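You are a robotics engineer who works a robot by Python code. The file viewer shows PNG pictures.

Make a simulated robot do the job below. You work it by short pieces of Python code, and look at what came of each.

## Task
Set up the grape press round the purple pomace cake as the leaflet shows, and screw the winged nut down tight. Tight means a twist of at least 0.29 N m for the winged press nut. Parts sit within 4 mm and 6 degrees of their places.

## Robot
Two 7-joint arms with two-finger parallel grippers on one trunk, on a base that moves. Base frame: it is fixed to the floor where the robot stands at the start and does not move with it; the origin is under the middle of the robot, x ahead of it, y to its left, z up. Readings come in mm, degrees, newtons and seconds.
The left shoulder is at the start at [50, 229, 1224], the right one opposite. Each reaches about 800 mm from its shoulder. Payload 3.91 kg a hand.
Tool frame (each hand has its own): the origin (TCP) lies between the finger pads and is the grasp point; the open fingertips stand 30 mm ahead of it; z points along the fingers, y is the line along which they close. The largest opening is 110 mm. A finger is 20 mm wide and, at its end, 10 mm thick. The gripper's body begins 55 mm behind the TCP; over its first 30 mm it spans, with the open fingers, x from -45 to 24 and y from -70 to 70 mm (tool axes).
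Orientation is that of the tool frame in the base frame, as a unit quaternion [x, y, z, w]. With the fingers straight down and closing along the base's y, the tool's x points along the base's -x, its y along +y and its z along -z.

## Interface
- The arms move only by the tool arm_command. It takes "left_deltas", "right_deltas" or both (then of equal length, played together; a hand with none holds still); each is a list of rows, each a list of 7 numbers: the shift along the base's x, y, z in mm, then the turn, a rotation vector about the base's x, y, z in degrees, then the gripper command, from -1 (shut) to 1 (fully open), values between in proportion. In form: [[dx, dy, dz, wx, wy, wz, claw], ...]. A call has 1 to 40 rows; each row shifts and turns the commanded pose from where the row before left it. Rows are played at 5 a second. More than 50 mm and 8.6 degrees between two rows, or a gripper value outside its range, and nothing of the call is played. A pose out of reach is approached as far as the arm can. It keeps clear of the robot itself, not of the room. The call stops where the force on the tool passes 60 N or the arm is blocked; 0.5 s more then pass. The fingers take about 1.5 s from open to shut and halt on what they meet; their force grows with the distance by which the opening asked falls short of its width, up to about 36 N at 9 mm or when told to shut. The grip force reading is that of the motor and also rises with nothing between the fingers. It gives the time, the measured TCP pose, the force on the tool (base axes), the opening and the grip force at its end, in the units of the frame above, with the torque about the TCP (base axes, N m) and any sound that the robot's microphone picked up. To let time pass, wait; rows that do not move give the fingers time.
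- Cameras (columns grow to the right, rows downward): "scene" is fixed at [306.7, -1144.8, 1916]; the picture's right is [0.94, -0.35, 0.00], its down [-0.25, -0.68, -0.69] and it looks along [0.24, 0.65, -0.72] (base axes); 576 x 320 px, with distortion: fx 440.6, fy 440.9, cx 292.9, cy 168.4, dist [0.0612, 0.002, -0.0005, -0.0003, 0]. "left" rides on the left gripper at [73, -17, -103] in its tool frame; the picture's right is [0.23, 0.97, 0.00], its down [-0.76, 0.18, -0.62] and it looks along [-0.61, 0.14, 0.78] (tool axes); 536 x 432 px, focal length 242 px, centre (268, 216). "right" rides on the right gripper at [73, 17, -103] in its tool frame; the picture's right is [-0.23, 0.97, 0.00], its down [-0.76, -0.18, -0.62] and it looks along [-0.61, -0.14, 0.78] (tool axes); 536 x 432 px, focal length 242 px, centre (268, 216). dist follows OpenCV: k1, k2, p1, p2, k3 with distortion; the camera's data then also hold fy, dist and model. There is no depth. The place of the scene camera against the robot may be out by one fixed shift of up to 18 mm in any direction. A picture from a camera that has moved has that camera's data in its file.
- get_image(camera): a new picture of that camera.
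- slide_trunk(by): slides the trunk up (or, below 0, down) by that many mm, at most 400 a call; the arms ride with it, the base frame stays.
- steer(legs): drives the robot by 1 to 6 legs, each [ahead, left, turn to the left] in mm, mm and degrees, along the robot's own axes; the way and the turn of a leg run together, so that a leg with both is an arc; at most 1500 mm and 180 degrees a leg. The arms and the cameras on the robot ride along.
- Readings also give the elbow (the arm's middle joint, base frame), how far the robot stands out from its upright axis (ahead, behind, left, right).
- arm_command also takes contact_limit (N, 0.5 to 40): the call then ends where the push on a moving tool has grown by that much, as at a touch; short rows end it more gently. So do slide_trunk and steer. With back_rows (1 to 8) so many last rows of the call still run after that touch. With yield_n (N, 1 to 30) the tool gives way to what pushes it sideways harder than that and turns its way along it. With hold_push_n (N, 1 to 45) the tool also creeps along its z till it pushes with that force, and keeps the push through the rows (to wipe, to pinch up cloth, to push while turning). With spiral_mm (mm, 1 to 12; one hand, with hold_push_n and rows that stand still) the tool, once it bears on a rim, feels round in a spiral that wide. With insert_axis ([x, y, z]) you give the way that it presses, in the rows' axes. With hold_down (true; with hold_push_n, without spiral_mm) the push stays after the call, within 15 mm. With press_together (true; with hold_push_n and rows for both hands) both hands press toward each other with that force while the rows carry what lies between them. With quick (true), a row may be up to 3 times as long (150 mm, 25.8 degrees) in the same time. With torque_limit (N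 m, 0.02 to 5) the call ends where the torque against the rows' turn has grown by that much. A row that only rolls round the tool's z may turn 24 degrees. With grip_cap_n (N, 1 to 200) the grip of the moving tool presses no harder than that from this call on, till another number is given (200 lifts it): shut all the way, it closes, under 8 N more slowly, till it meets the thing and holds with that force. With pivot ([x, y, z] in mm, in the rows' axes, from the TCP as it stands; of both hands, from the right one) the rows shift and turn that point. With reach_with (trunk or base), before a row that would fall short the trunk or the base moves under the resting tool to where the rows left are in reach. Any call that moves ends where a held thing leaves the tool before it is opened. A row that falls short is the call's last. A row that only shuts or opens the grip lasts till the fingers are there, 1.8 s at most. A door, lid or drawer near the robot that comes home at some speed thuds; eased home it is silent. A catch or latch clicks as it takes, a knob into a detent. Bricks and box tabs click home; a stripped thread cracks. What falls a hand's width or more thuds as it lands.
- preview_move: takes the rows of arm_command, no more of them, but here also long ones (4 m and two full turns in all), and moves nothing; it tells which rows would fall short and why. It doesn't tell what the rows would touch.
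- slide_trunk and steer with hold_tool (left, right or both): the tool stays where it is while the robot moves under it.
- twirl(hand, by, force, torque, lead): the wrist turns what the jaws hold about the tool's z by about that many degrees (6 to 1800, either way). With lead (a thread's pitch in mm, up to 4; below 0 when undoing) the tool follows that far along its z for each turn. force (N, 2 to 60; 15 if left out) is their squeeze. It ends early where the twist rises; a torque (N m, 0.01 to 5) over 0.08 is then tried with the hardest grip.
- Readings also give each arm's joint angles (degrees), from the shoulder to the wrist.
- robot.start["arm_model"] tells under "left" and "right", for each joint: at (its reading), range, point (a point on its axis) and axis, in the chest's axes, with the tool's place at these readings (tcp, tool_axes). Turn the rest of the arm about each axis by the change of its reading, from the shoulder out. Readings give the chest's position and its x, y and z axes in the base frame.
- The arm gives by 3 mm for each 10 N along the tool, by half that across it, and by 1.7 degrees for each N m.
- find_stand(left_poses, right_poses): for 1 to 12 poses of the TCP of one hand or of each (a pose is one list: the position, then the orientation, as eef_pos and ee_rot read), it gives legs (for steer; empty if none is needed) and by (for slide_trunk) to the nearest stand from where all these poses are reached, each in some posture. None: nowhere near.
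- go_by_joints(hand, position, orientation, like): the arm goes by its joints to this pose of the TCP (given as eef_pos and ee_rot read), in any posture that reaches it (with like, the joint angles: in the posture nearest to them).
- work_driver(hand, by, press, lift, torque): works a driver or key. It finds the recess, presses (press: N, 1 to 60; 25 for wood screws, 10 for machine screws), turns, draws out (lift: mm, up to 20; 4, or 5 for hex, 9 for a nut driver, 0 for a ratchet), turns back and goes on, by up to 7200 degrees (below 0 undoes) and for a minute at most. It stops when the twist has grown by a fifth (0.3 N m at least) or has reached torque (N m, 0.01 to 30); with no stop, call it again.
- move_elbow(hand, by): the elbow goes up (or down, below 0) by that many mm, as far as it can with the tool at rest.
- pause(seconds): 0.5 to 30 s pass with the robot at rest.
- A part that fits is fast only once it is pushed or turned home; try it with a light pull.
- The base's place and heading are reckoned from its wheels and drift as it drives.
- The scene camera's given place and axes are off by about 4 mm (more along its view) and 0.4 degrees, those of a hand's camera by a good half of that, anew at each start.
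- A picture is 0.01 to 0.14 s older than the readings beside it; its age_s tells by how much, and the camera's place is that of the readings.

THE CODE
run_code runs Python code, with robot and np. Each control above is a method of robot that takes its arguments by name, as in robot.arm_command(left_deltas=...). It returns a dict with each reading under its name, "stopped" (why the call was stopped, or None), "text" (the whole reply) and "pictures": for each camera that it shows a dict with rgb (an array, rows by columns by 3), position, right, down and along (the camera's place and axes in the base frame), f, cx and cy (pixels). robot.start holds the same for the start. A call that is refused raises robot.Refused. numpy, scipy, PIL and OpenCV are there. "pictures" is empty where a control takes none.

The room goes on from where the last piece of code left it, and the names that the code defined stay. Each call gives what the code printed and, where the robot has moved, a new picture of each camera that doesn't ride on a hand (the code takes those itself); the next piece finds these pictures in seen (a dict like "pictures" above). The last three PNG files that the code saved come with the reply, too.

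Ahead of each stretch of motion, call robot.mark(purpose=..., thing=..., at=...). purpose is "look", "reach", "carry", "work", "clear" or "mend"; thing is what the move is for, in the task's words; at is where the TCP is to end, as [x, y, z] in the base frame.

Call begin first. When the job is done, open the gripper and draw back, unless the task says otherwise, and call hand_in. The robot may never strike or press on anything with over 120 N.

Request:
begin()

```text
The code runs in /workdir/runs/start0.
clock: 0.0
left_eef_pos: [409.8, -73.6, 1199.7]
left_ee_rot: [-0.001, 1.0, -0.001, 0.0]
left_contact_force: [-0.5, -0.3, -0.4]
left_wrist_torque: [0.03, 0.03, 0.03]
left_grip_width: 110.2
left_grip_force: 0.1
left_joint angles: [117.1, 0.8, -93.0, 78.0, -63.0, 93.2, -102.7]
left_elbow: [327.7, 212.6, 1363.6]
right_eef_pos: [283.1, -306.2, 1178.2]
right_ee_rot: [0.001, 1.0, 0.0, 0.0]
right_contact_force: [0.6, 0.5, 0.9]
right_wrist_torque: [-0.01, 0.0, 0.01]
right_grip_width: 110.0
right_grip_force: 0.1
right_joint angles: [-1.8, 109.8, 27.1, 132.1, -58.6, 94.0, -131.6]
right_elbow: [72.2, -520.5, 1336.3]
trunk travel left (down, up): [-444.0, 59.0]
robot x, y, heading: [0.4, 2.1, 0.1]
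stands out: [455.0, 295.0, 295.0, 589.0]
chest position: [0.5, -0.8, 1225.4]
chest axes: [[1.0, 0.0, 0.0], [0.0, 1.0, 0.0], [0.0, 0.0, 1.0]]
at 0 s; pictures: scene
```

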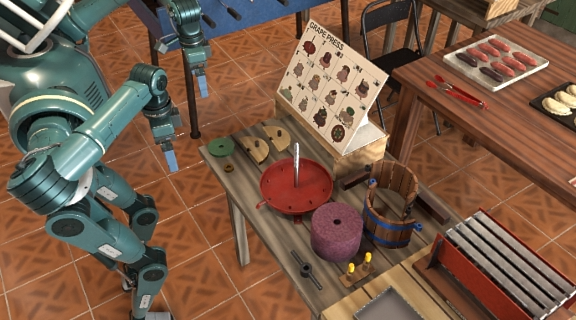

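```python
from PIL import Image
import cv2
print(robot.start.keys())
print(robot.start['arm_model'])
def save(im,name,s=2):
    Image.fromarray(im).resize((int(im.shape[1]*s),int(im.shape[0]*s)),Image.LANCZOS).save(name)
P={}
for c in ['scene','left','right']:
    r=robot.get_image(camera=c)
    p=r['pictures'][c]; P[c]=p
    print({k:v for k,v in p.items() if k!='rgb'})
    save(p['rgb'],c+'.png',3 if c=='scene' else 2.5)
```

```text
dict_keys(['stopped', 'text', 'clock', 'left_eef_pos', 'left_ee_rot', 'left_contact_force', 'left_wrist_torque', 'left_grip_width', 'left_grip_force', 'left_joint angles', 'left_elbow', 'right_eef_pos', 'right_ee_rot', 'right_contact_force', 'right_wrist_torque', 'right_grip_width', 'right_grip_force', 'right_joint angles', 'right_elbow', 'trunk travel left (down, up)', 'robot x, y, heading', 'stands out', 'chest position', 'chest axes', 'pictures', 'arm_model'])
{'left': {'at': [117.12, 0.85, -92.98, 78.03, -62.97, 93.15, -102.67], 'range': [[-66.0, 170.0], [-23.0, 147.0], [-147.0, 147.0], [2.0, 144.0], [-164.0, 164.0], [-115.0, 115.0], [-172.0, 172.0]], 'point': [[50.0, 164.6, 0.0], [50.0, 229.0, 0.0], [132.8, 230.4, 42.4], [326.6, 213.6, 140.5], [365.0, 124.6, 155.0], [410.0, -74.1, 166.4], [410.1, -74.1, 111.4]], 'axis': [[0.0, -1.0, 0.0], [-0.4559, 0.0, 0.89], [-0.8899, -0.0148, -0.4559], [0.4546, 0.052, -0.8892], [-0.2206, 0.9738, -0.0558], [0.9753, 0.2209, 0.0005], [-0.0007, 0.0007, 1.0]], 'slides': [False, False, False, False, False, False, False], 'tcp': [410.2, -74.2, -23.6], 'tool_axes': [[-1.0, -0.0016, -0.0007], [-0.0016, 1.0, -0.0007], [0.0007, -0.0007, -1.0]]}, 'right': {'at': [-1.78, 109.8, 27.05, 132.09, -58.64, 93.98, -131.62], 'range': [[-66.0, 170.0], [-23.0, 147.0], [-147.0, 147.0], [2.0, 144.0], [-164.0, 164.0], [-115.0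, 115.0], [-172.0, 172.0]], 'point': [[50.0, -164.6, 0.0], [50.0, -229.0, 0.0], [51.0, -316.5, 31.5], [71.3, -517.6, 112.9], [147.3, -458.0, 130.1], [282.6, -306.0, 144.3], [282.6, -306.0, 89.3]], 'axis': [[0.0, -1.0, 0.0], [-0.9995, 0.0, 0.031], [0.0105, -0.9409, 0.3385], [-0.4286, 0.3017, 0.8517], [0.6634, 0.745, 0.07], [-0.7468, 0.6651, -0.0002], [0.0006, 0.0003, -1.0]], 'slides': [False, False, False, False, False, False, False], 'tcp': [282.7, -306.0, -45.7], 'tool_axes': [[-1.0, 0.0012, -0.0006], [0.0012, 1.0, 0.0003], [0.0006, 0.0003, -1.0]]}}
{'position': array([  306.7, -1144.8,  1916. ]), 'right': array([ 0.9375, -0.348 ,  0.    ]), 'down': array([-0.2511, -0.6763, -0.6925]), 'along': array([ 0.241 ,  0.6492, -0.7214]), 'f': 440.6, 'cx': 292.9, 'cy': 168.4, 'fy': 440.9, 'dist': array([ 0.0612,  0.002 , -0.0005, -0.0003,  0.    ]), 'model': 'radial', 'age_s': 0.117}
{'position': array([ 337.9,  -91.3, 1303.9]), 'right': array([-0.2302,  0.9732, -0.0023]), 'down': array([0.7605, 0.1814, 0.6236]), 'along': array([ 0.6072,  0.1418, -0.7817]), 'f': 241.5, 'cx': 268.0, 'cy': 216.0, 'age_s': 0.04}
{'position': array([ 209.4, -289.3, 1281.4]), 'right': array([2.279e-01, 9.737e-01, 5.000e-04]), 'down': array([ 0.7618, -0.1786,  0.6227]), 'along': array([ 0.6064, -0.1416, -0.7825]), 'f': 241.5, 'cx': 268.0, 'cy': 216.0, 'age_s': 0.05}
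at 0 s; pictures: scene.png, left.png, right.png
```

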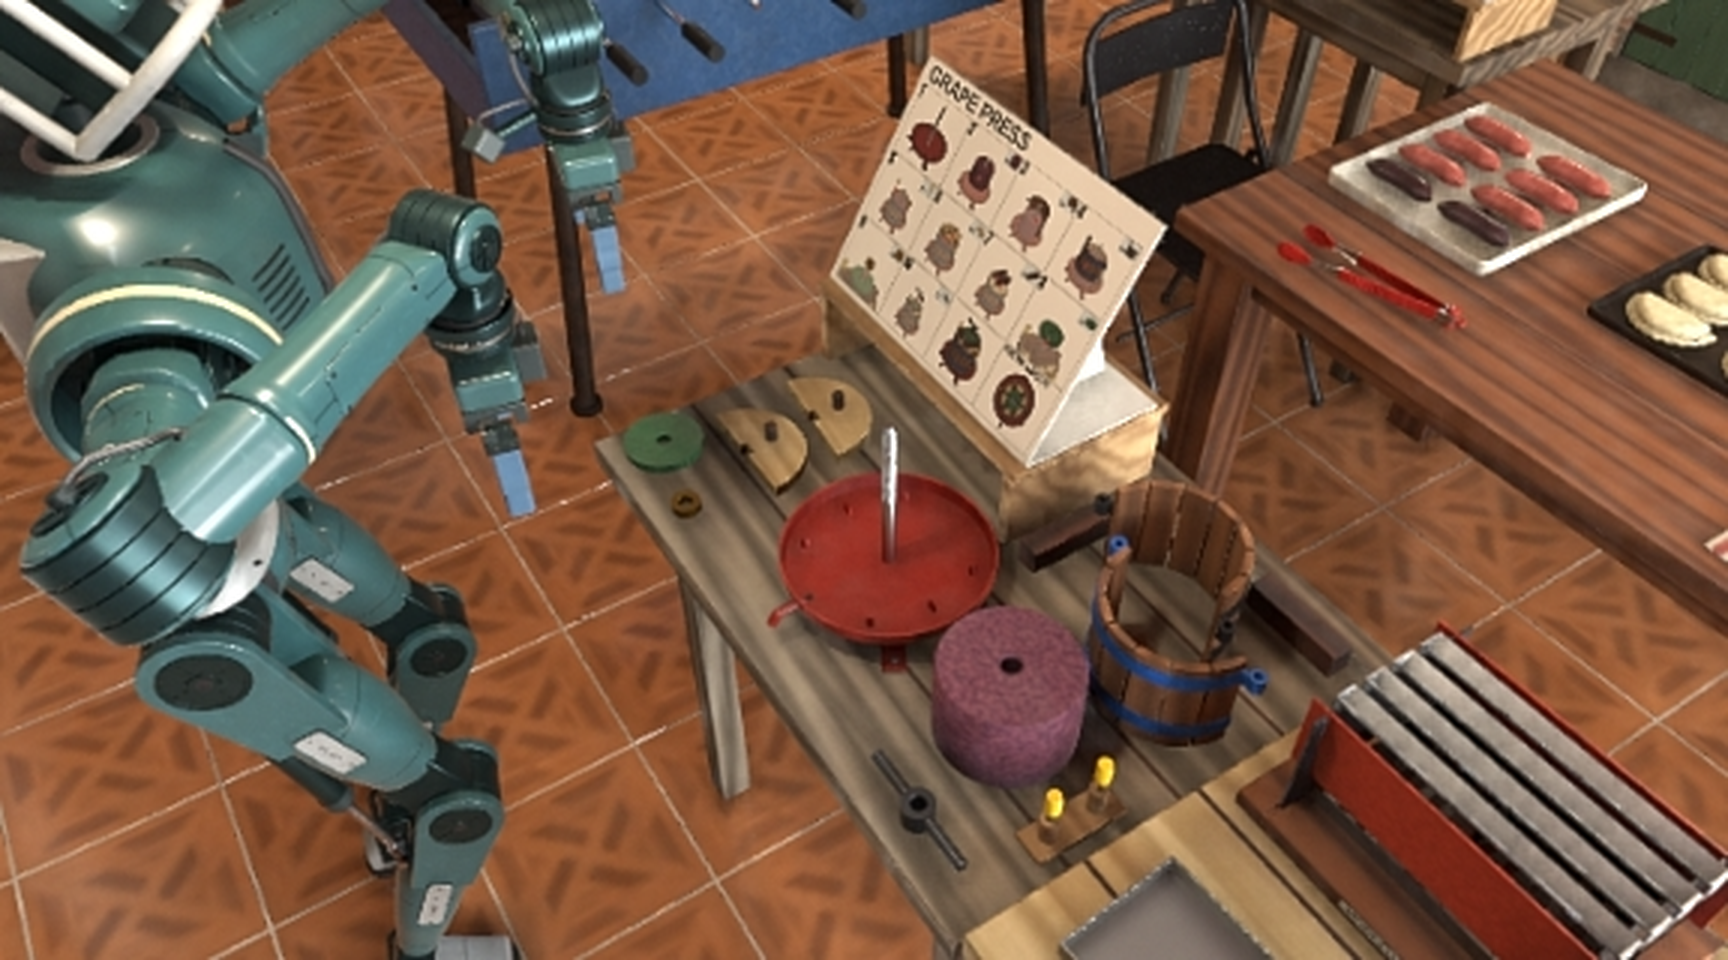

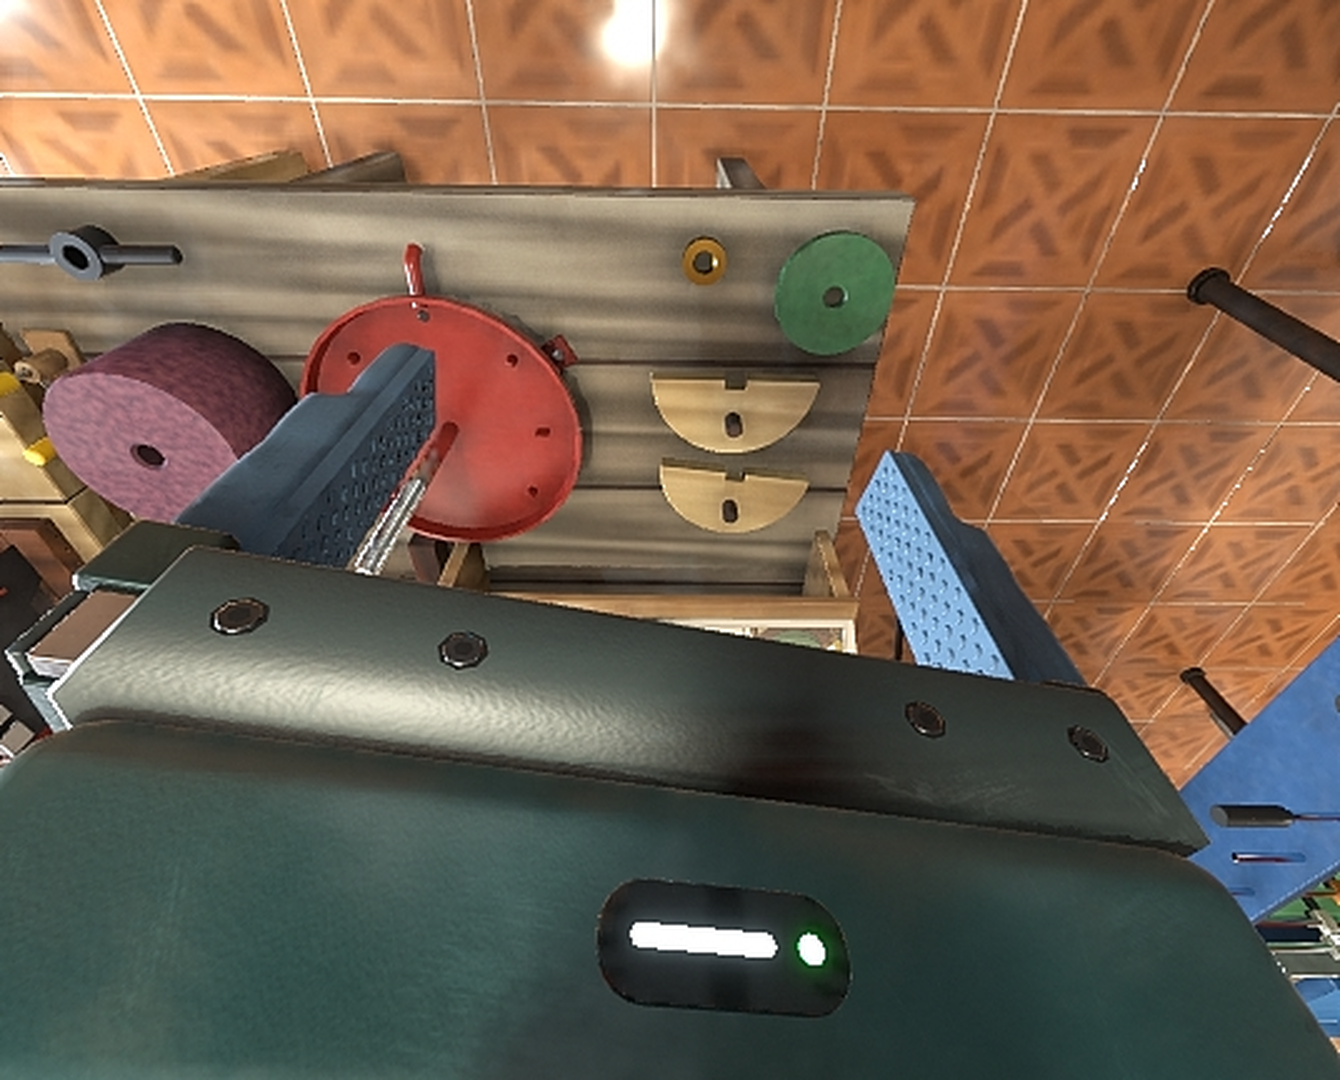

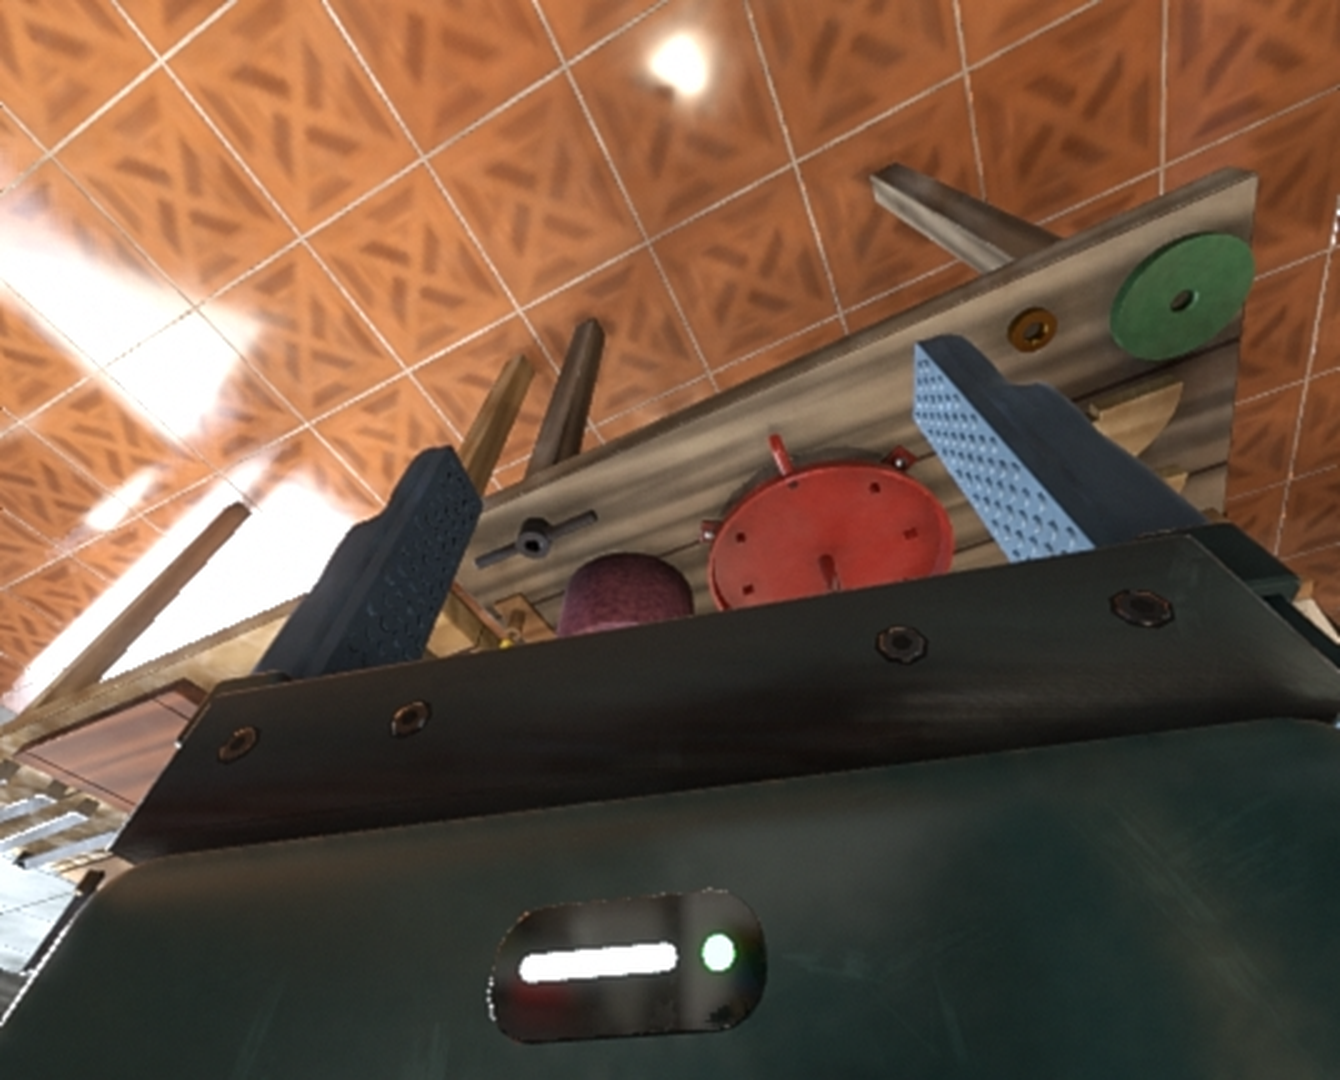

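```python
from scipy.spatial.transform import Rotation as Rot
def ray(p,u,v):
    if 'dist' in p:
        K=np.array([[p['f'],0,p['cx']],[0,p['fy'],p['cy']],[0,0,1]])
        x,y=cv2.undistortPoints(np.array([[[u,v]]],float),K,np.array(p['dist']))[0,0]
    else:
        x=(u-p['cx'])/p['f']; y=(v-p['cy'])/p['f']
    d=np.array(p['right'])*x+np.array(p['down'])*y+np.array(p['along'])
    return np.array(p['position'],float), d/np.linalg.norm(d)
def onz(p,u,v,z):
    o,d=ray(p,u,v); return o+d*(z-o[2])/d[2]
def proj(p,X):
    X=np.atleast_2d(X)-np.array(p['position'])
    x=X@p['right']/(X@p['along']); y=X@p['down']/(X@p['along'])
    if 'dist' in p:
        k1,k2,p1,p2,k3=p['dist']; r2=x*x+y*y; s=1+k1*r2+k2*r2*r2
        x,y=x*s+2*p1*x*y+p2*(r2+2*x*x), y*s+p1*(r2+2*y*y)+2*p2*x*y
    return np.stack([p['cx']+p['f']*x,p['cy']+p.get('fy',p['f'])*y],1)
def tri(obs):
    A=np.zeros((3,3));b=np.zeros(3);rs=[]
    for p,u,v in obs:
        o,d=ray(p,u,v);M=np.eye(3)-np.outer(d,d);A+=M;b+=M@o;rs.append((o,M))
    X=np.linalg.solve(A,b)
    return X.round(1),[round(float(np.linalg.norm(M@(X-o))),1) for o,M in rs]
def grab(c,n=1):
    ims=[]
    for i in range(n):
        p=robot.get_image(camera=c)['pictures'][c]; ims.append(p['rgb'].astype(float))
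    p=dict(p); p['rgb']=np.mean(ims,0).round().astype(np.uint8); return p
from PIL import ImageDraw
def crop(p,box,s,name,grid=None,pts=None,gamma=1.0):
    x0,y0,x1,y1=box
    a=p['rgb'][y0:y1,x0:x1]
    if gamma!=1: a=(255*(a/255.)**gamma).astype(np.uint8)
    im=Image.fromarray(a).resize(((x1-x0)*s,(y1-y0)*s),Image.BICUBIC)
    d=ImageDraw.Draw(im)
    if grid:
        for x in range(-(-x0//grid)*grid,x1,grid):
            X=(x-x0+.5)*s; d.line([X,0,X,8],fill=(255,255,0)); d.text((X+2,8),str(x),fill=(255,255,0))
            for y in range(-(-y0//grid)*grid,y1,grid):
                Y=(y-y0+.5)*s; d.point([X,Y],fill=(255,255,0)); d.point([X+1,Y],fill=(0,0,0))
        for y in range(-(-y0//grid)*grid,y1,grid):
            Y=(y-y0+.5)*s; d.line([0,Y,8,Y],fill=(255,255,0)); d.text((10,Y-5),str(y),fill=(255,255,0))
    if pts is not None:
        for u,v in pts:
            X=(u-x0+.5)*s;Y=(v-y0+.5)*s; d.ellipse([X-1,Y-1,X+1,Y+1],fill=(0,255,255))
    im.save(name)
S0=grab('scene',8)
L0=grab('left',4); R0=grab('right',4)
crop(S0,(265,10,405,165),8,'a.png')
crop(S0,(190,110,350,240),9,'b.png',10)
crop(S0,(280,145,460,300),8,'c.png',10,gamma=.8)
```

```text
at 0 s; pictures: a.png, b.png, c.png
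```

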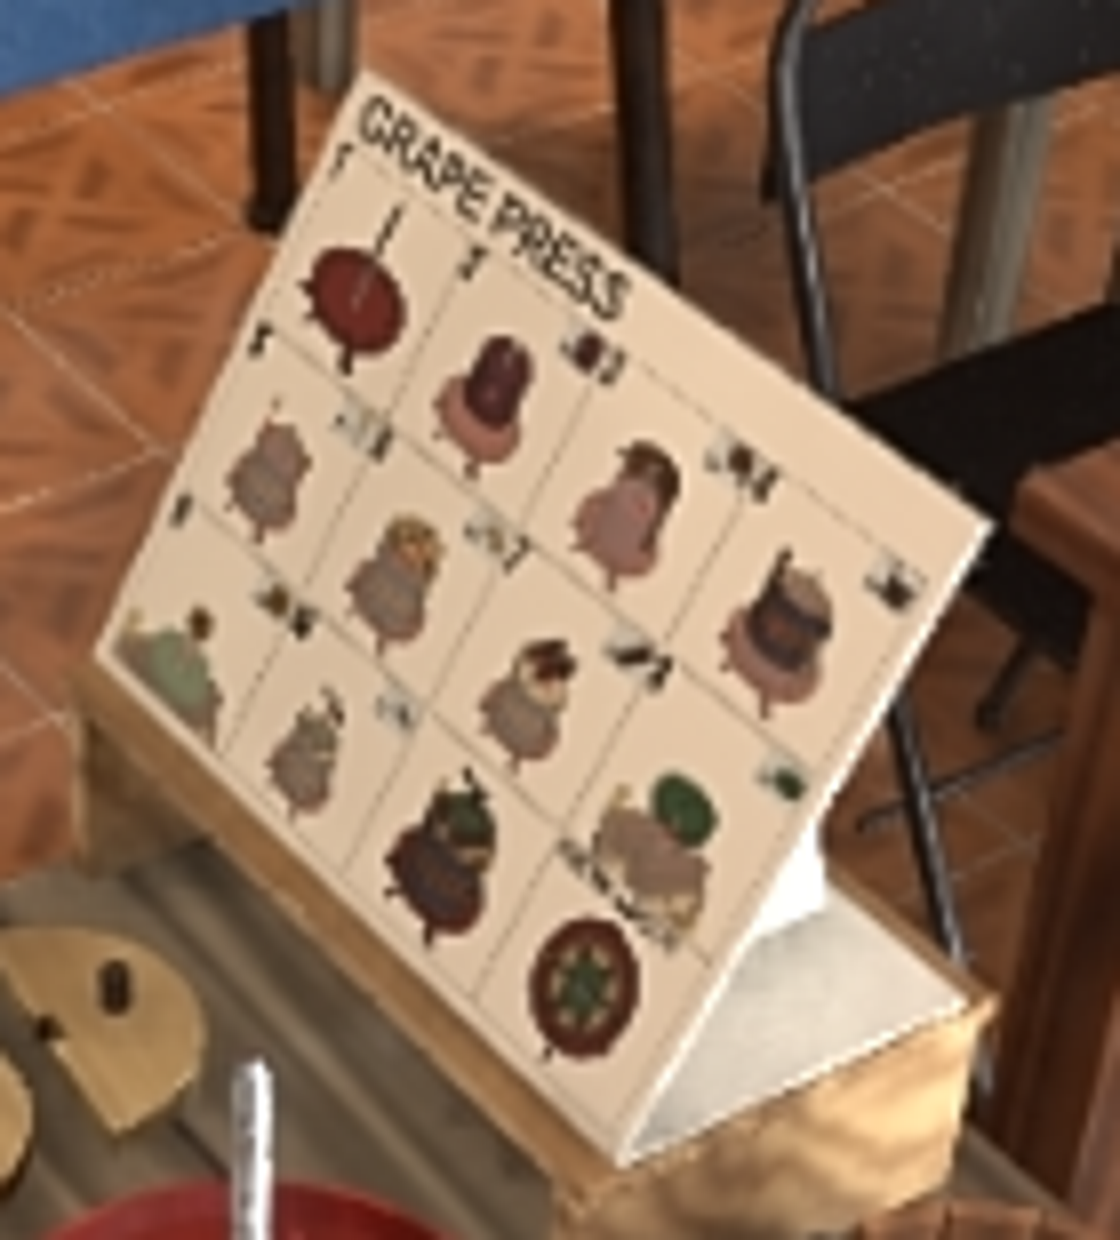

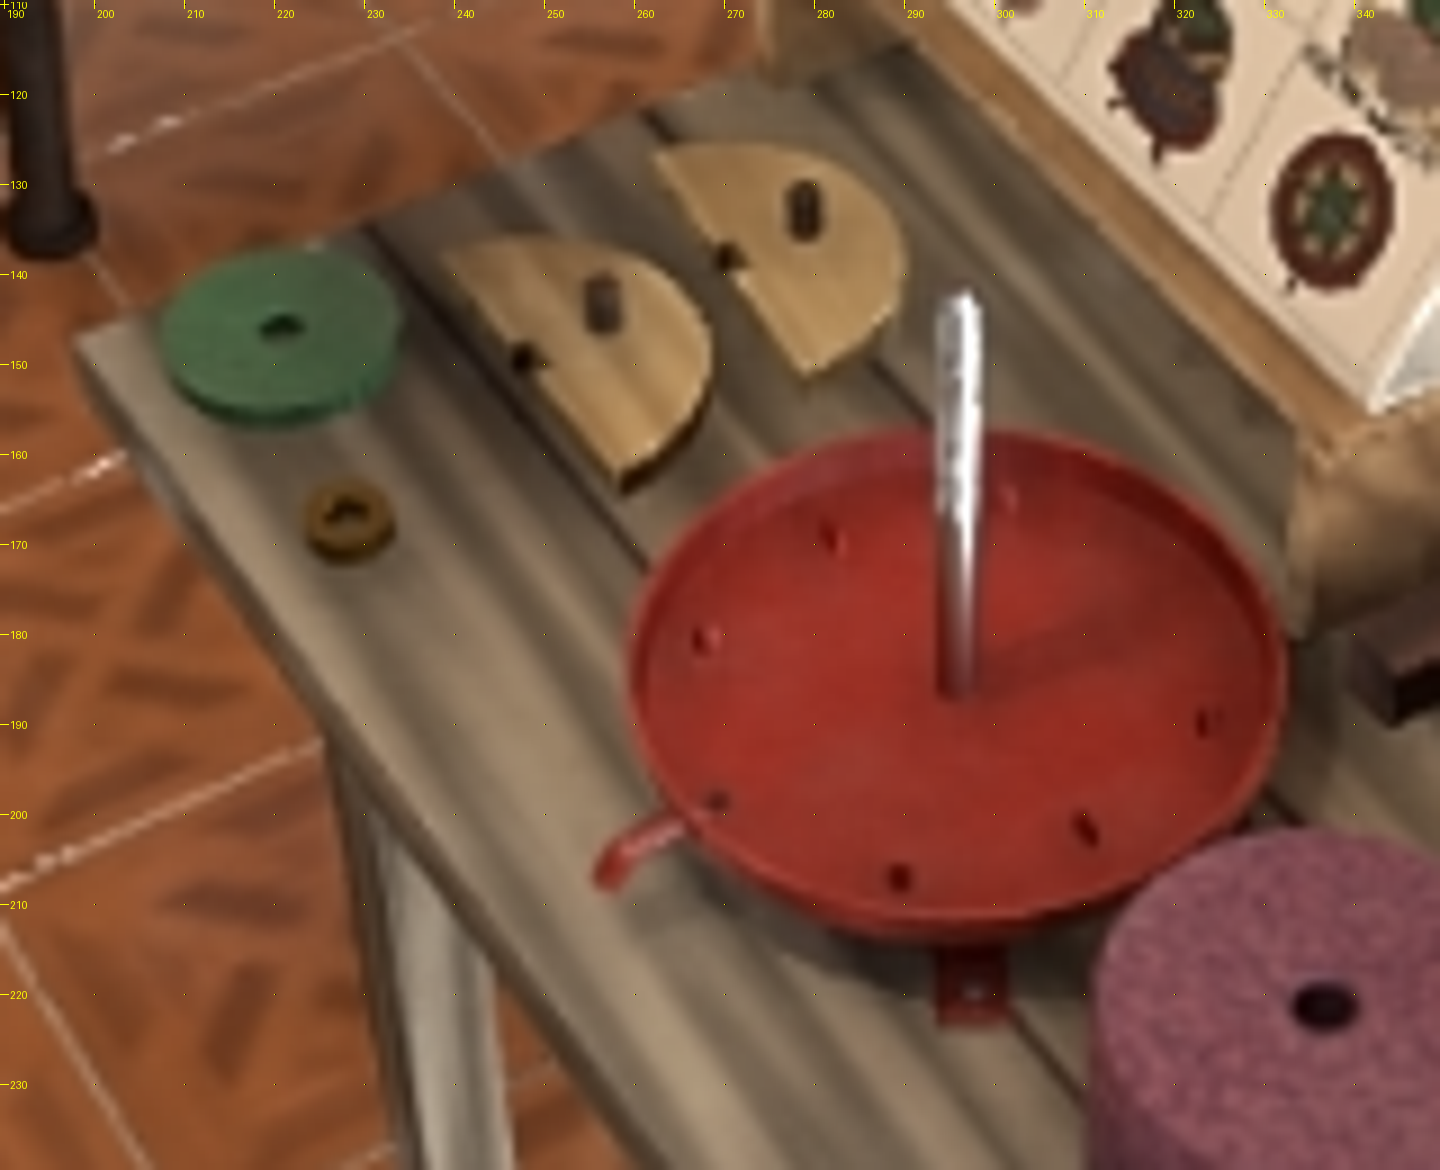

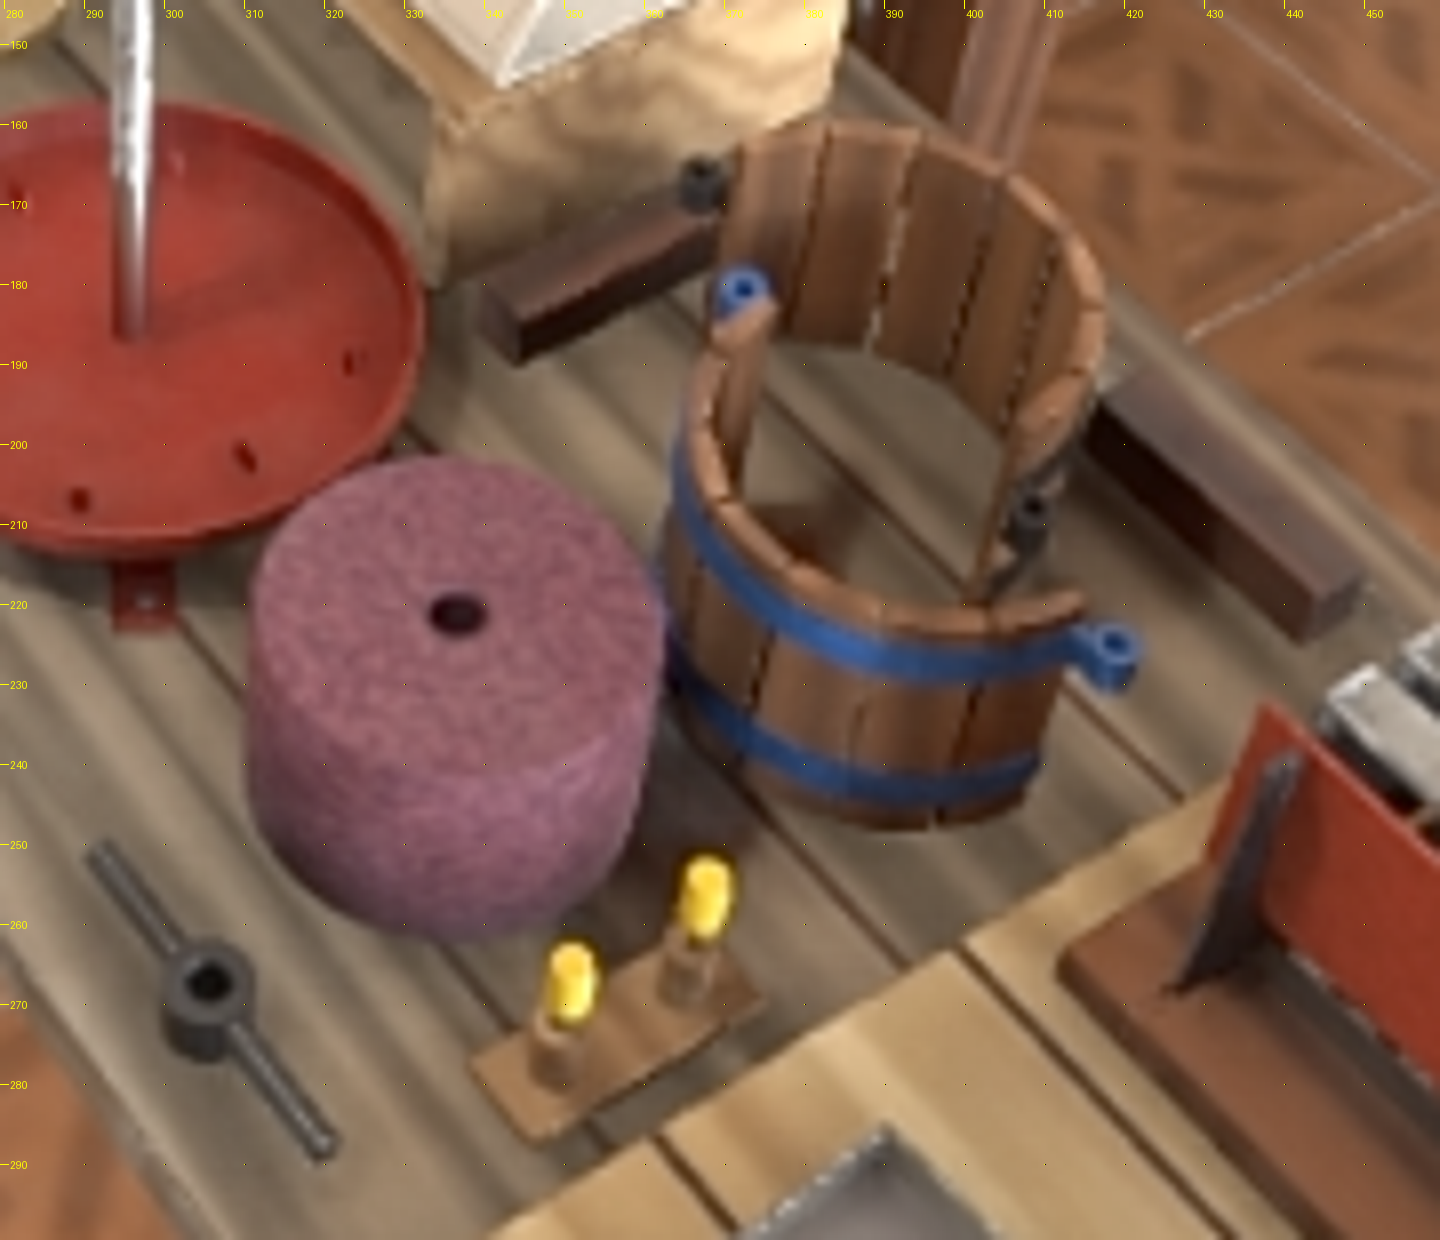

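```python
crop(L0,(0,70,250,250),6,'a.png',10)
crop(L0,(230,60,390,230),8,'b.png',10)
crop(R0,(180,50,520,270),4,'c.png',20,gamma=.8)
```

```text
at 0 s; pictures: a.png, b.png, c.png
```

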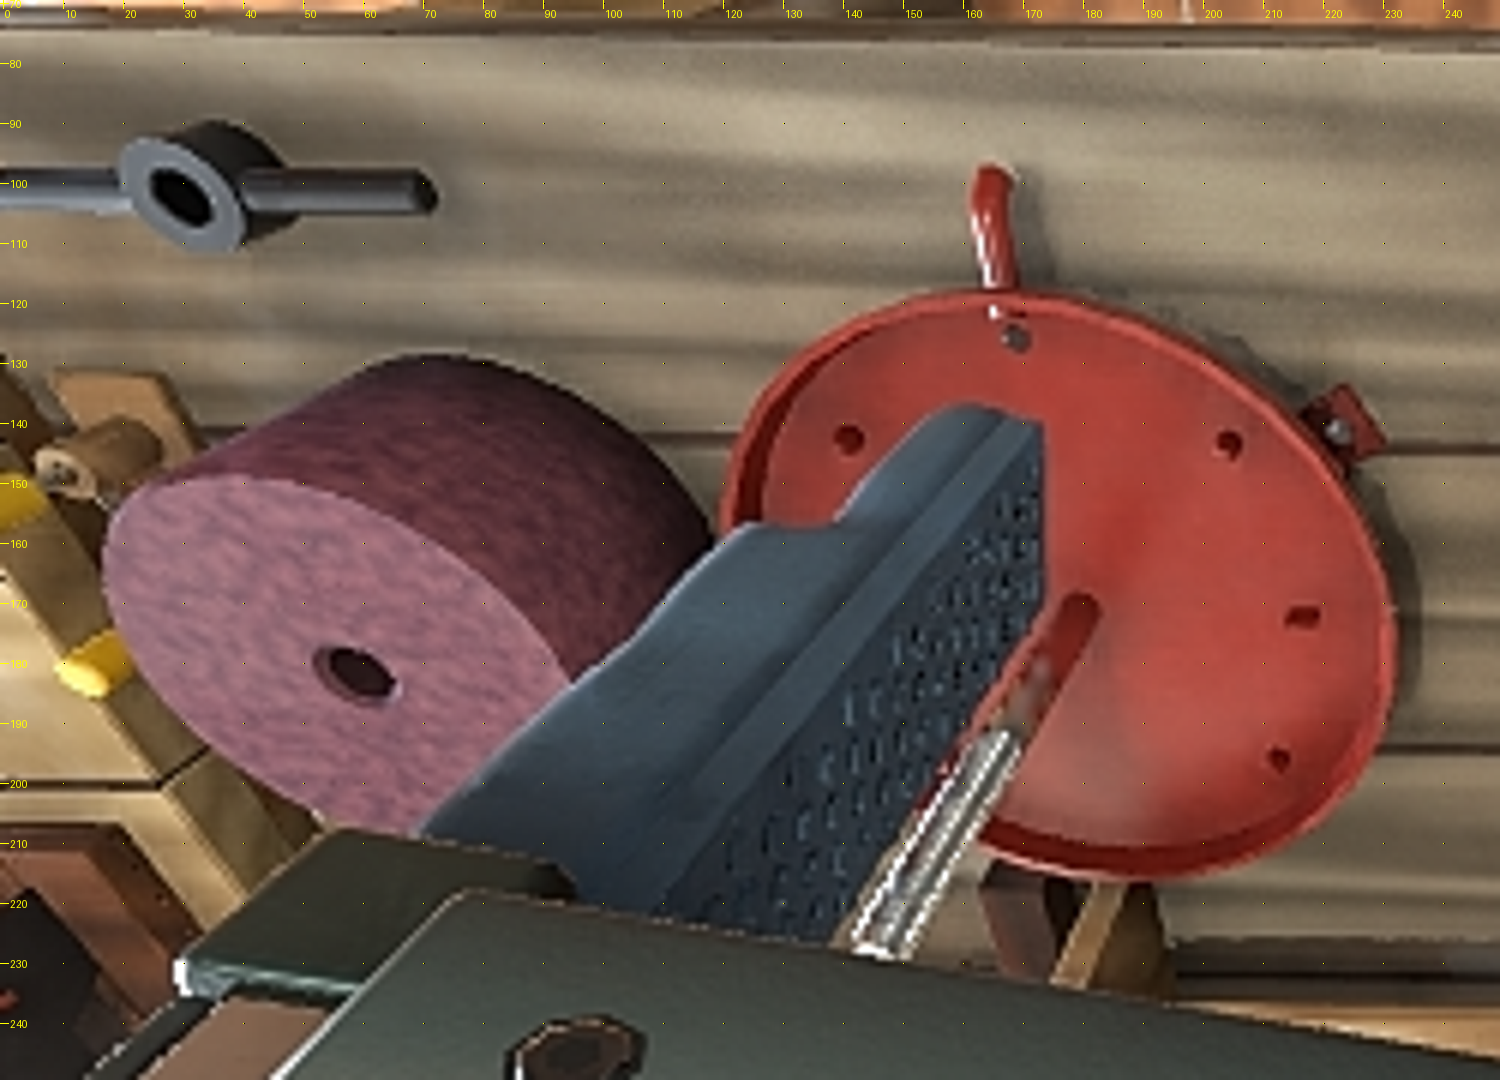

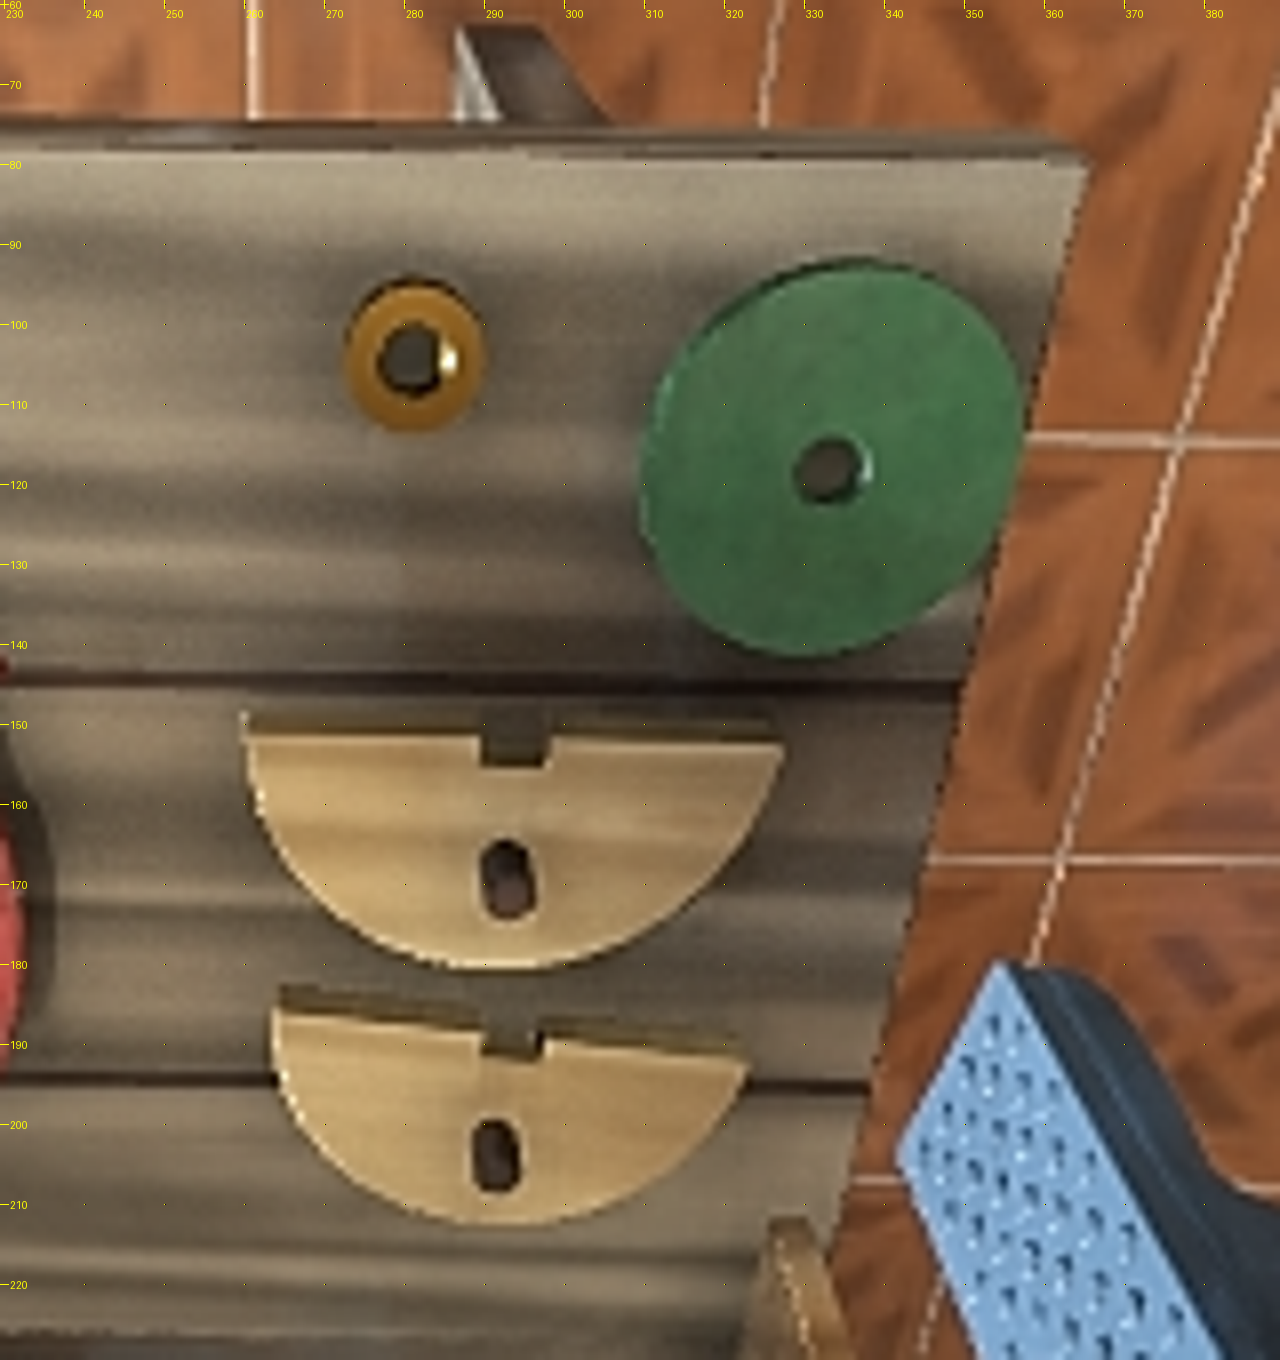

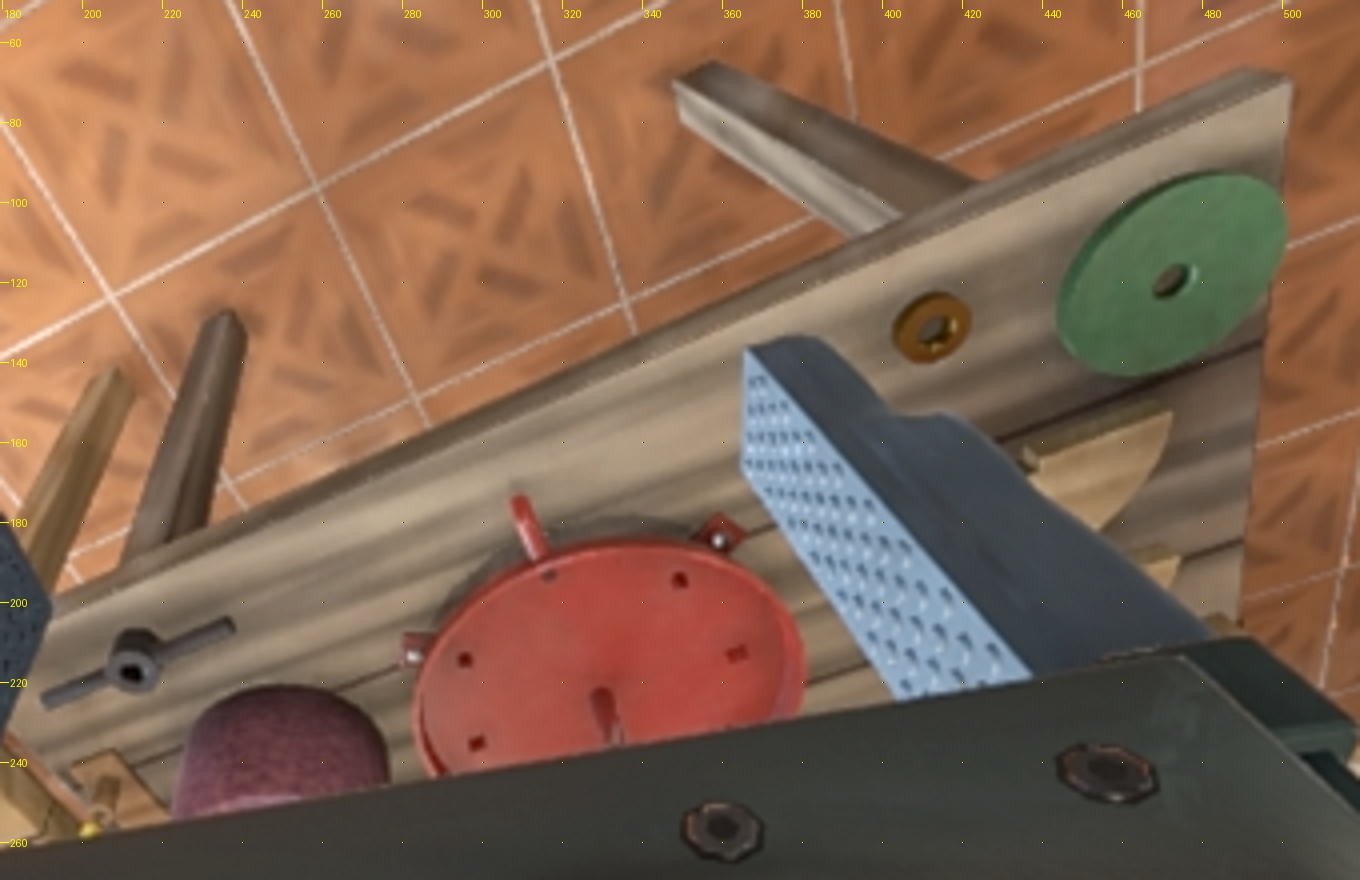

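```python
lm={'corner':[(S0,198,147.5),(L0,365.5,80.3),(R0,502,70.5)],
'green':[(S0,220.8,145.7),(L0,333.6,118.3),(R0,473.3,119.6)],
'washer':[(S0,228.2,166.3),(L0,281.4,104.5),(R0,413.3,131.5)],
'drain':[(S0,269.2,198.6),(L0,168.7,125.7),(R0,316.5,193)],
'nut':[(S0,305.5,267.3),(L0,29.8,102),(R0,212,217.3)],
'cake':[(S0,336.7,221.3),(L0,59,182.2)],
'bolt':[(S0,297.8,219.7),(R0,282.8,213.3)],
'pin2':[(S0,368,254),(L0,13,181.5)],
}
for k,o in lm.items():
    print(k,tri(o), tri(o[1:]) if len(o)>2 else '', tri(o[:2]))
```

```text
corner (array([382.9, 120.3, 759.4]), [10.6, 4.6, 7.3]) (array([377.1, 117.4, 761.7]), [2.9, 2.9]) (array([385.7, 113.1, 769.3]), [6.8, 6.8])
green (array([463.8,  85.6, 770.3]), [11.7, 6.0, 8.0]) (array([455.7,  80.3, 776. ]), [3.6, 3.6]) (array([465.7,  78.4, 780.8]), [7.8, 7.8])
washer (array([461.9, -31.3, 772.4]), [12.1, 5.2, 8.9]) (array([455.1, -33.8, 773.6]), [3.9, 3.9]) (array([464.5, -35.7, 781.3]), [7.6, 7.6])
drain (array([ 548.2, -249.5,  801.5]), [10.2, 4.8, 6.9]) (array([ 541.2, -250.3,  803.9]), [2.8, 2.8]) (array([ 549.9, -250.9,  806.8]), [6.9, 6.9])
nut (array([ 568.9, -522.3,  790. ]), [9.9, 3.8, 6.4]) (array([ 564.9, -524.2,  787.4]), [1.8, 1.8]) (array([ 571. , -521.7,  793.4]), [6.6, 6.6])
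cake (array([ 695.3, -454.9,  870.8]), [6.3, 6.3])  (array([ 695.3, -454.9,  870.8]), [6.3, 6.3])
bolt (array([ 618.5, -338.3,  765.4]), [8.1, 8.1])  (array([ 618.5, -338.3,  765.4]), [8.1, 8.1])
pin2 (array([ 738.6, -574.1,  846. ]), [7.7, 7.7])  (array([ 738.6, -574.1,  846. ]), [7.7, 7.7])
at 0 s; pictures: none, as the robot has not moved
```

```python
from scipy.optimize import least_squares
def adj(p,dp,dr):
    q=dict(p); R=Rot.from_rotvec(np.radians(dr)).as_matrix()
    q['position']=np.array(p['position'])+dp
    for k in ['right','down','along']: q[k]=R@np.array(p[k])
    return q
keys=list(lm)
def res(x):
    cams={id(S0):adj(S0,x[0:3],x[3:6]),id(L0):adj(L0,x[6:9],x[9:12]),id(R0):adj(R0,x[12:15],x[15:18])}
    r=list(x[0:3]/10)+list(x[3:6]/.3)+list(x[6:9]/1.5)+list(x[9:12]/.2)+list(x[12:15]/1.5)+list(x[15:18]/.2)
    for i,k in enumerate(keys):
        X=x[18+3*i:21+3*i]
        for p,u,v in lm[k]: r+=list((proj(cams[id(p)],X)[0]-[u,v])/.4)
    return r
x0=np.r_[np.zeros(18),np.concatenate([tri(lm[k])[0] for k in keys])]
s=least_squares(res,x0); print(s.x[:18].round(2).reshape(-1,3),s.cost)
for i,k in enumerate(keys): print(k,s.x[18+3*i:21+3*i].round(1))
S=adj(S0,s.x[0:3],s.x[3:6])
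uv=np.array([(310.5,18.5),(389,75),(342.5,155.3),(276.5,92)])
for zb in [850,870]:
    BR=onz(S,*uv[2],zb);BL=onz(S,*uv[3],zb)
    e=(BR-BL)/np.linalg.norm(BR-BL)
    out=[]
    for B,t in [(BL,uv[0]),(BR,uv[1])]:
        o,d=ray(S,*t); out.append(o+d*((B-o)@e)/(d@e))
    print(BL.round(),BR.round(),np.round(out),np.linalg.norm(BR-BL))
print(onz(S,333.5,180.5,762),onz(S,274,119,762))
for n,(u,v,z) in dict(base=(296,185.5,800),b1=(344,190,762),b2=(442,224.5,762),blueL=(372.3,180.5,880),blueR=(418.7,224.7,880),blackL=(367.3,166,870),blackR=(408.5,207.7,870)).items(): print(n,onz(S,u,v,z).round())
```

```text
[[-9.05 -3.03 -2.86]
 [ 0.05  0.26  0.12]
 [-1.3   0.77  0.39]
 [-0.04  0.13  0.03]
 [ 1.5  -0.7  -0.33]
 [-0.03 -0.18 -0.14]] 7.776598547758601
corner [376.9 114.1 766.2]
green [455.5  78.2 779.4]
washer [454.6 -35.2 777.5]
drain [ 540.7 -251.   805.6]
nut [ 562.5 -522.2  791.6]
cake [ 686.1 -454.2  869.3]
bolt [ 605.8 -342.5  774.8]
pin2 [ 729.2 -573.4  844.1]
[731. 229. 850.] [ 827. -191.  850.] [[ 884.  264. 1115.]
 [ 979. -157. 1116.]] 431.7161099517223
[722. 203. 870.] [ 817. -209.  870.] [[ 873.  238. 1130.]
 [ 966. -175. 1131.]] 423.5945606569493
[ 787.98276325 -216.43047999  762.        ] [698.56153694 175.62607875 762.        ]
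base [ 644. -224.  800.]
b1 [ 804. -270.  762.]
b2 [1035. -511.  762.]
blueL [ 852. -355.  880.]
blueR [ 897. -554.  880.]
blackL [ 872. -284.  870.]
blackR [ 908. -483.  870.]
at 0 s; pictures: none, as the robot has not moved
```

```python
TH=13.0
def Rz(a): return Rot.from_euler('z',a,degrees=True)
def Ry(a): return Rot.from_euler('y',a,degrees=True)
def Rx(a): return Rot.from_euler('x',a,degrees=True)
DOWN=Rot.from_quat([0,1,0,0])
C=np.array([644.,-224,0])
def W(u,v,z): return C+Rz(TH).apply([u,v,z])
def T(X): return Rz(-TH).apply(np.array(X,float)-C).round(1)
def pose(p,R): return list(map(float,p))+list(map(float,R.as_quat()))
for nm,ps in dict(b2=[pose(W(335,-305,795),Rz(TH+90)*DOWN)],b2b=[pose(W(335,-305,795),Rz(TH-90)*DOWN)],black=[pose(W(285,-211,865),Rz(TH+90)*DOWN),pose(W(80,0,900),Rz(TH+90)*DOWN)]).items():
    r=robot.find_stand(right_poses=ps); print(nm,r['text'])
print(robot.start['text'])
```

```text
b2 legs: [[300.0, -750.0, 0.0], [0.0, 0.0, 90.0]]
by: -200.0
b2b legs: [[300.0, -750.0, 0.0], [0.0, 0.0, 90.0]]
by: -200.0
black legs: [[225.0, -225.0, 0.0], [0.0, 0.0, 60.0]]
by: -200.0
clock: 0.0
left_eef_pos: [409.8, -73.6, 1199.7]
left_ee_rot: [-0.001, 1.0, -0.001, 0.0]
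left_contact_force: [-0.5, -0.3, -0.4]
left_wrist_torque: [0.03, 0.03, 0.03]
left_grip_width: 110.2
left_grip_force: 0.1
left_joint angles: [117.1, 0.8, -93.0, 78.0, -63.0, 93.2, -102.7]
left_elbow: [327.7, 212.6, 1363.6]
right_eef_pos: [283.1, -306.2, 1178.2]
right_ee_rot: [0.001, 1.0, 0.0, 0.0]
right_contact_force: [0.6, 0.5, 0.9]
right_wrist_torque: [-0.01, 0.0, 0.01]
right_grip_width: 110.0
right_grip_force: 0.1
right_joint angles: [-1.8, 109.8, 27.1, 132.1, -58.6, 94.0, -131.6]
right_elbow: [72.2, -520.5, 1336.3]
trunk travel left (down, up): [-444.0, 59.0]
robot x, y, heading: [0.4, 2.1, 0.1]
stands out: [455.0, 295.0, 295.0, 589.0]
chest position: [0.5, -0.8, 1225.4]
chest axes: [[1.0, 0.0, 0.0], [0.0, 1.0, 0.0], [0.0, 0.0, 1.0]]
at 0 s; pictures: scene
```

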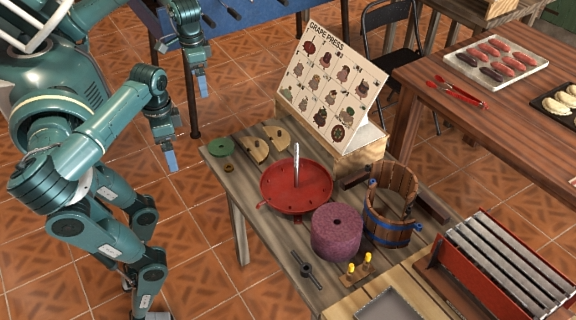

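```python
from scipy.spatial.transform import Slerp
ST=dict(robot.start)
def upd(r):
    for k,v in r.items():
        if k not in('pictures',): ST[k]=v
    return r
def cur(h): return np.array(ST[h+'_eef_pos'],float),Rot.from_quat(ST[h+'_ee_rot'])
CAM={}
for h,p in (('left',L0),('right',R0)):
    pos,R=cur(h)
    CAM[h]=dict(position=R.inv().apply(p['position']-pos),**{k:R.inv().apply(p[k]) for k in('right','down','along')})
print(CAM)
def simcam(h,pos,R):
    c=CAM[h]; return dict(position=pos+R.apply(c['position']),f=241.5,cx=268.,cy=216.,**{k:R.apply(c[k]) for k in('right','down','along')})
LF=np.array([[878,250,1123],[972,-166,1123],[822,-200,860],[726,216,860.]])
ctr=LF.mean(0); n=np.cross(LF[3]-LF[0],LF[1]-LF[0]); n/=np.linalg.norm(n); print(ctr,n)
im=L0['rgb'].copy()
for col,(yaw,pitch,roll,dist) in zip([(255,0,0),(0,255,0),(255,255,0)],[(13,45,0,290),(13,50,-10,290),(13,50,-10,240)]):
    R=Rz(yaw)*Ry(-pitch)*Rz(roll)*DOWN
    pos=ctr+n*dist-R.apply(CAM['left']['position'])
    q=proj(simcam('left',pos,R),LF); print(pos.round(),q.round())
    cv2.polylines(im,[q.astype(np.int32)],True,col,1)
save(im,'a.png',1.5)
```

```text
{'left': {'position': array([  71.93546453,  -17.76452907, -104.16453547]), 'right': array([2.28253139e-01, 9.73661106e-01, 3.53138894e-04]), 'down': array([-0.76086003,  0.17863108, -0.62396003]), 'along': array([-0.60748395,  0.14214843,  0.78141605])}, 'right': {'position': array([  73.73365257,   16.75256635, -103.2       ]), 'right': array([-2.25952146e-01,  9.74153852e-01, -5.00000000e-04]), 'down': array([-0.76215568, -0.17707604, -0.6227    ]), 'along': array([-0.60668199, -0.14038692,  0.7825    ])}}
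[849.5  25.  991.5] [-0.83926999 -0.18964274  0.50956993]
[ 723.   15. 1116.] [[ 374.  253.]
 [  53.  197.]
 [   1. -196.]
 [ 500.  -10.]]
[ 729.    4. 1129.] [[ 412.  217.]
 [  97.  202.]
 [ -25. -184.]
 [ 551. -128.]]
[ 771.   13. 1103.] [[ 434.  237.]
 [  71.  222.]
 [-123. -274.]
 [ 638. -192.]]
at 0 s; pictures: a.png
```

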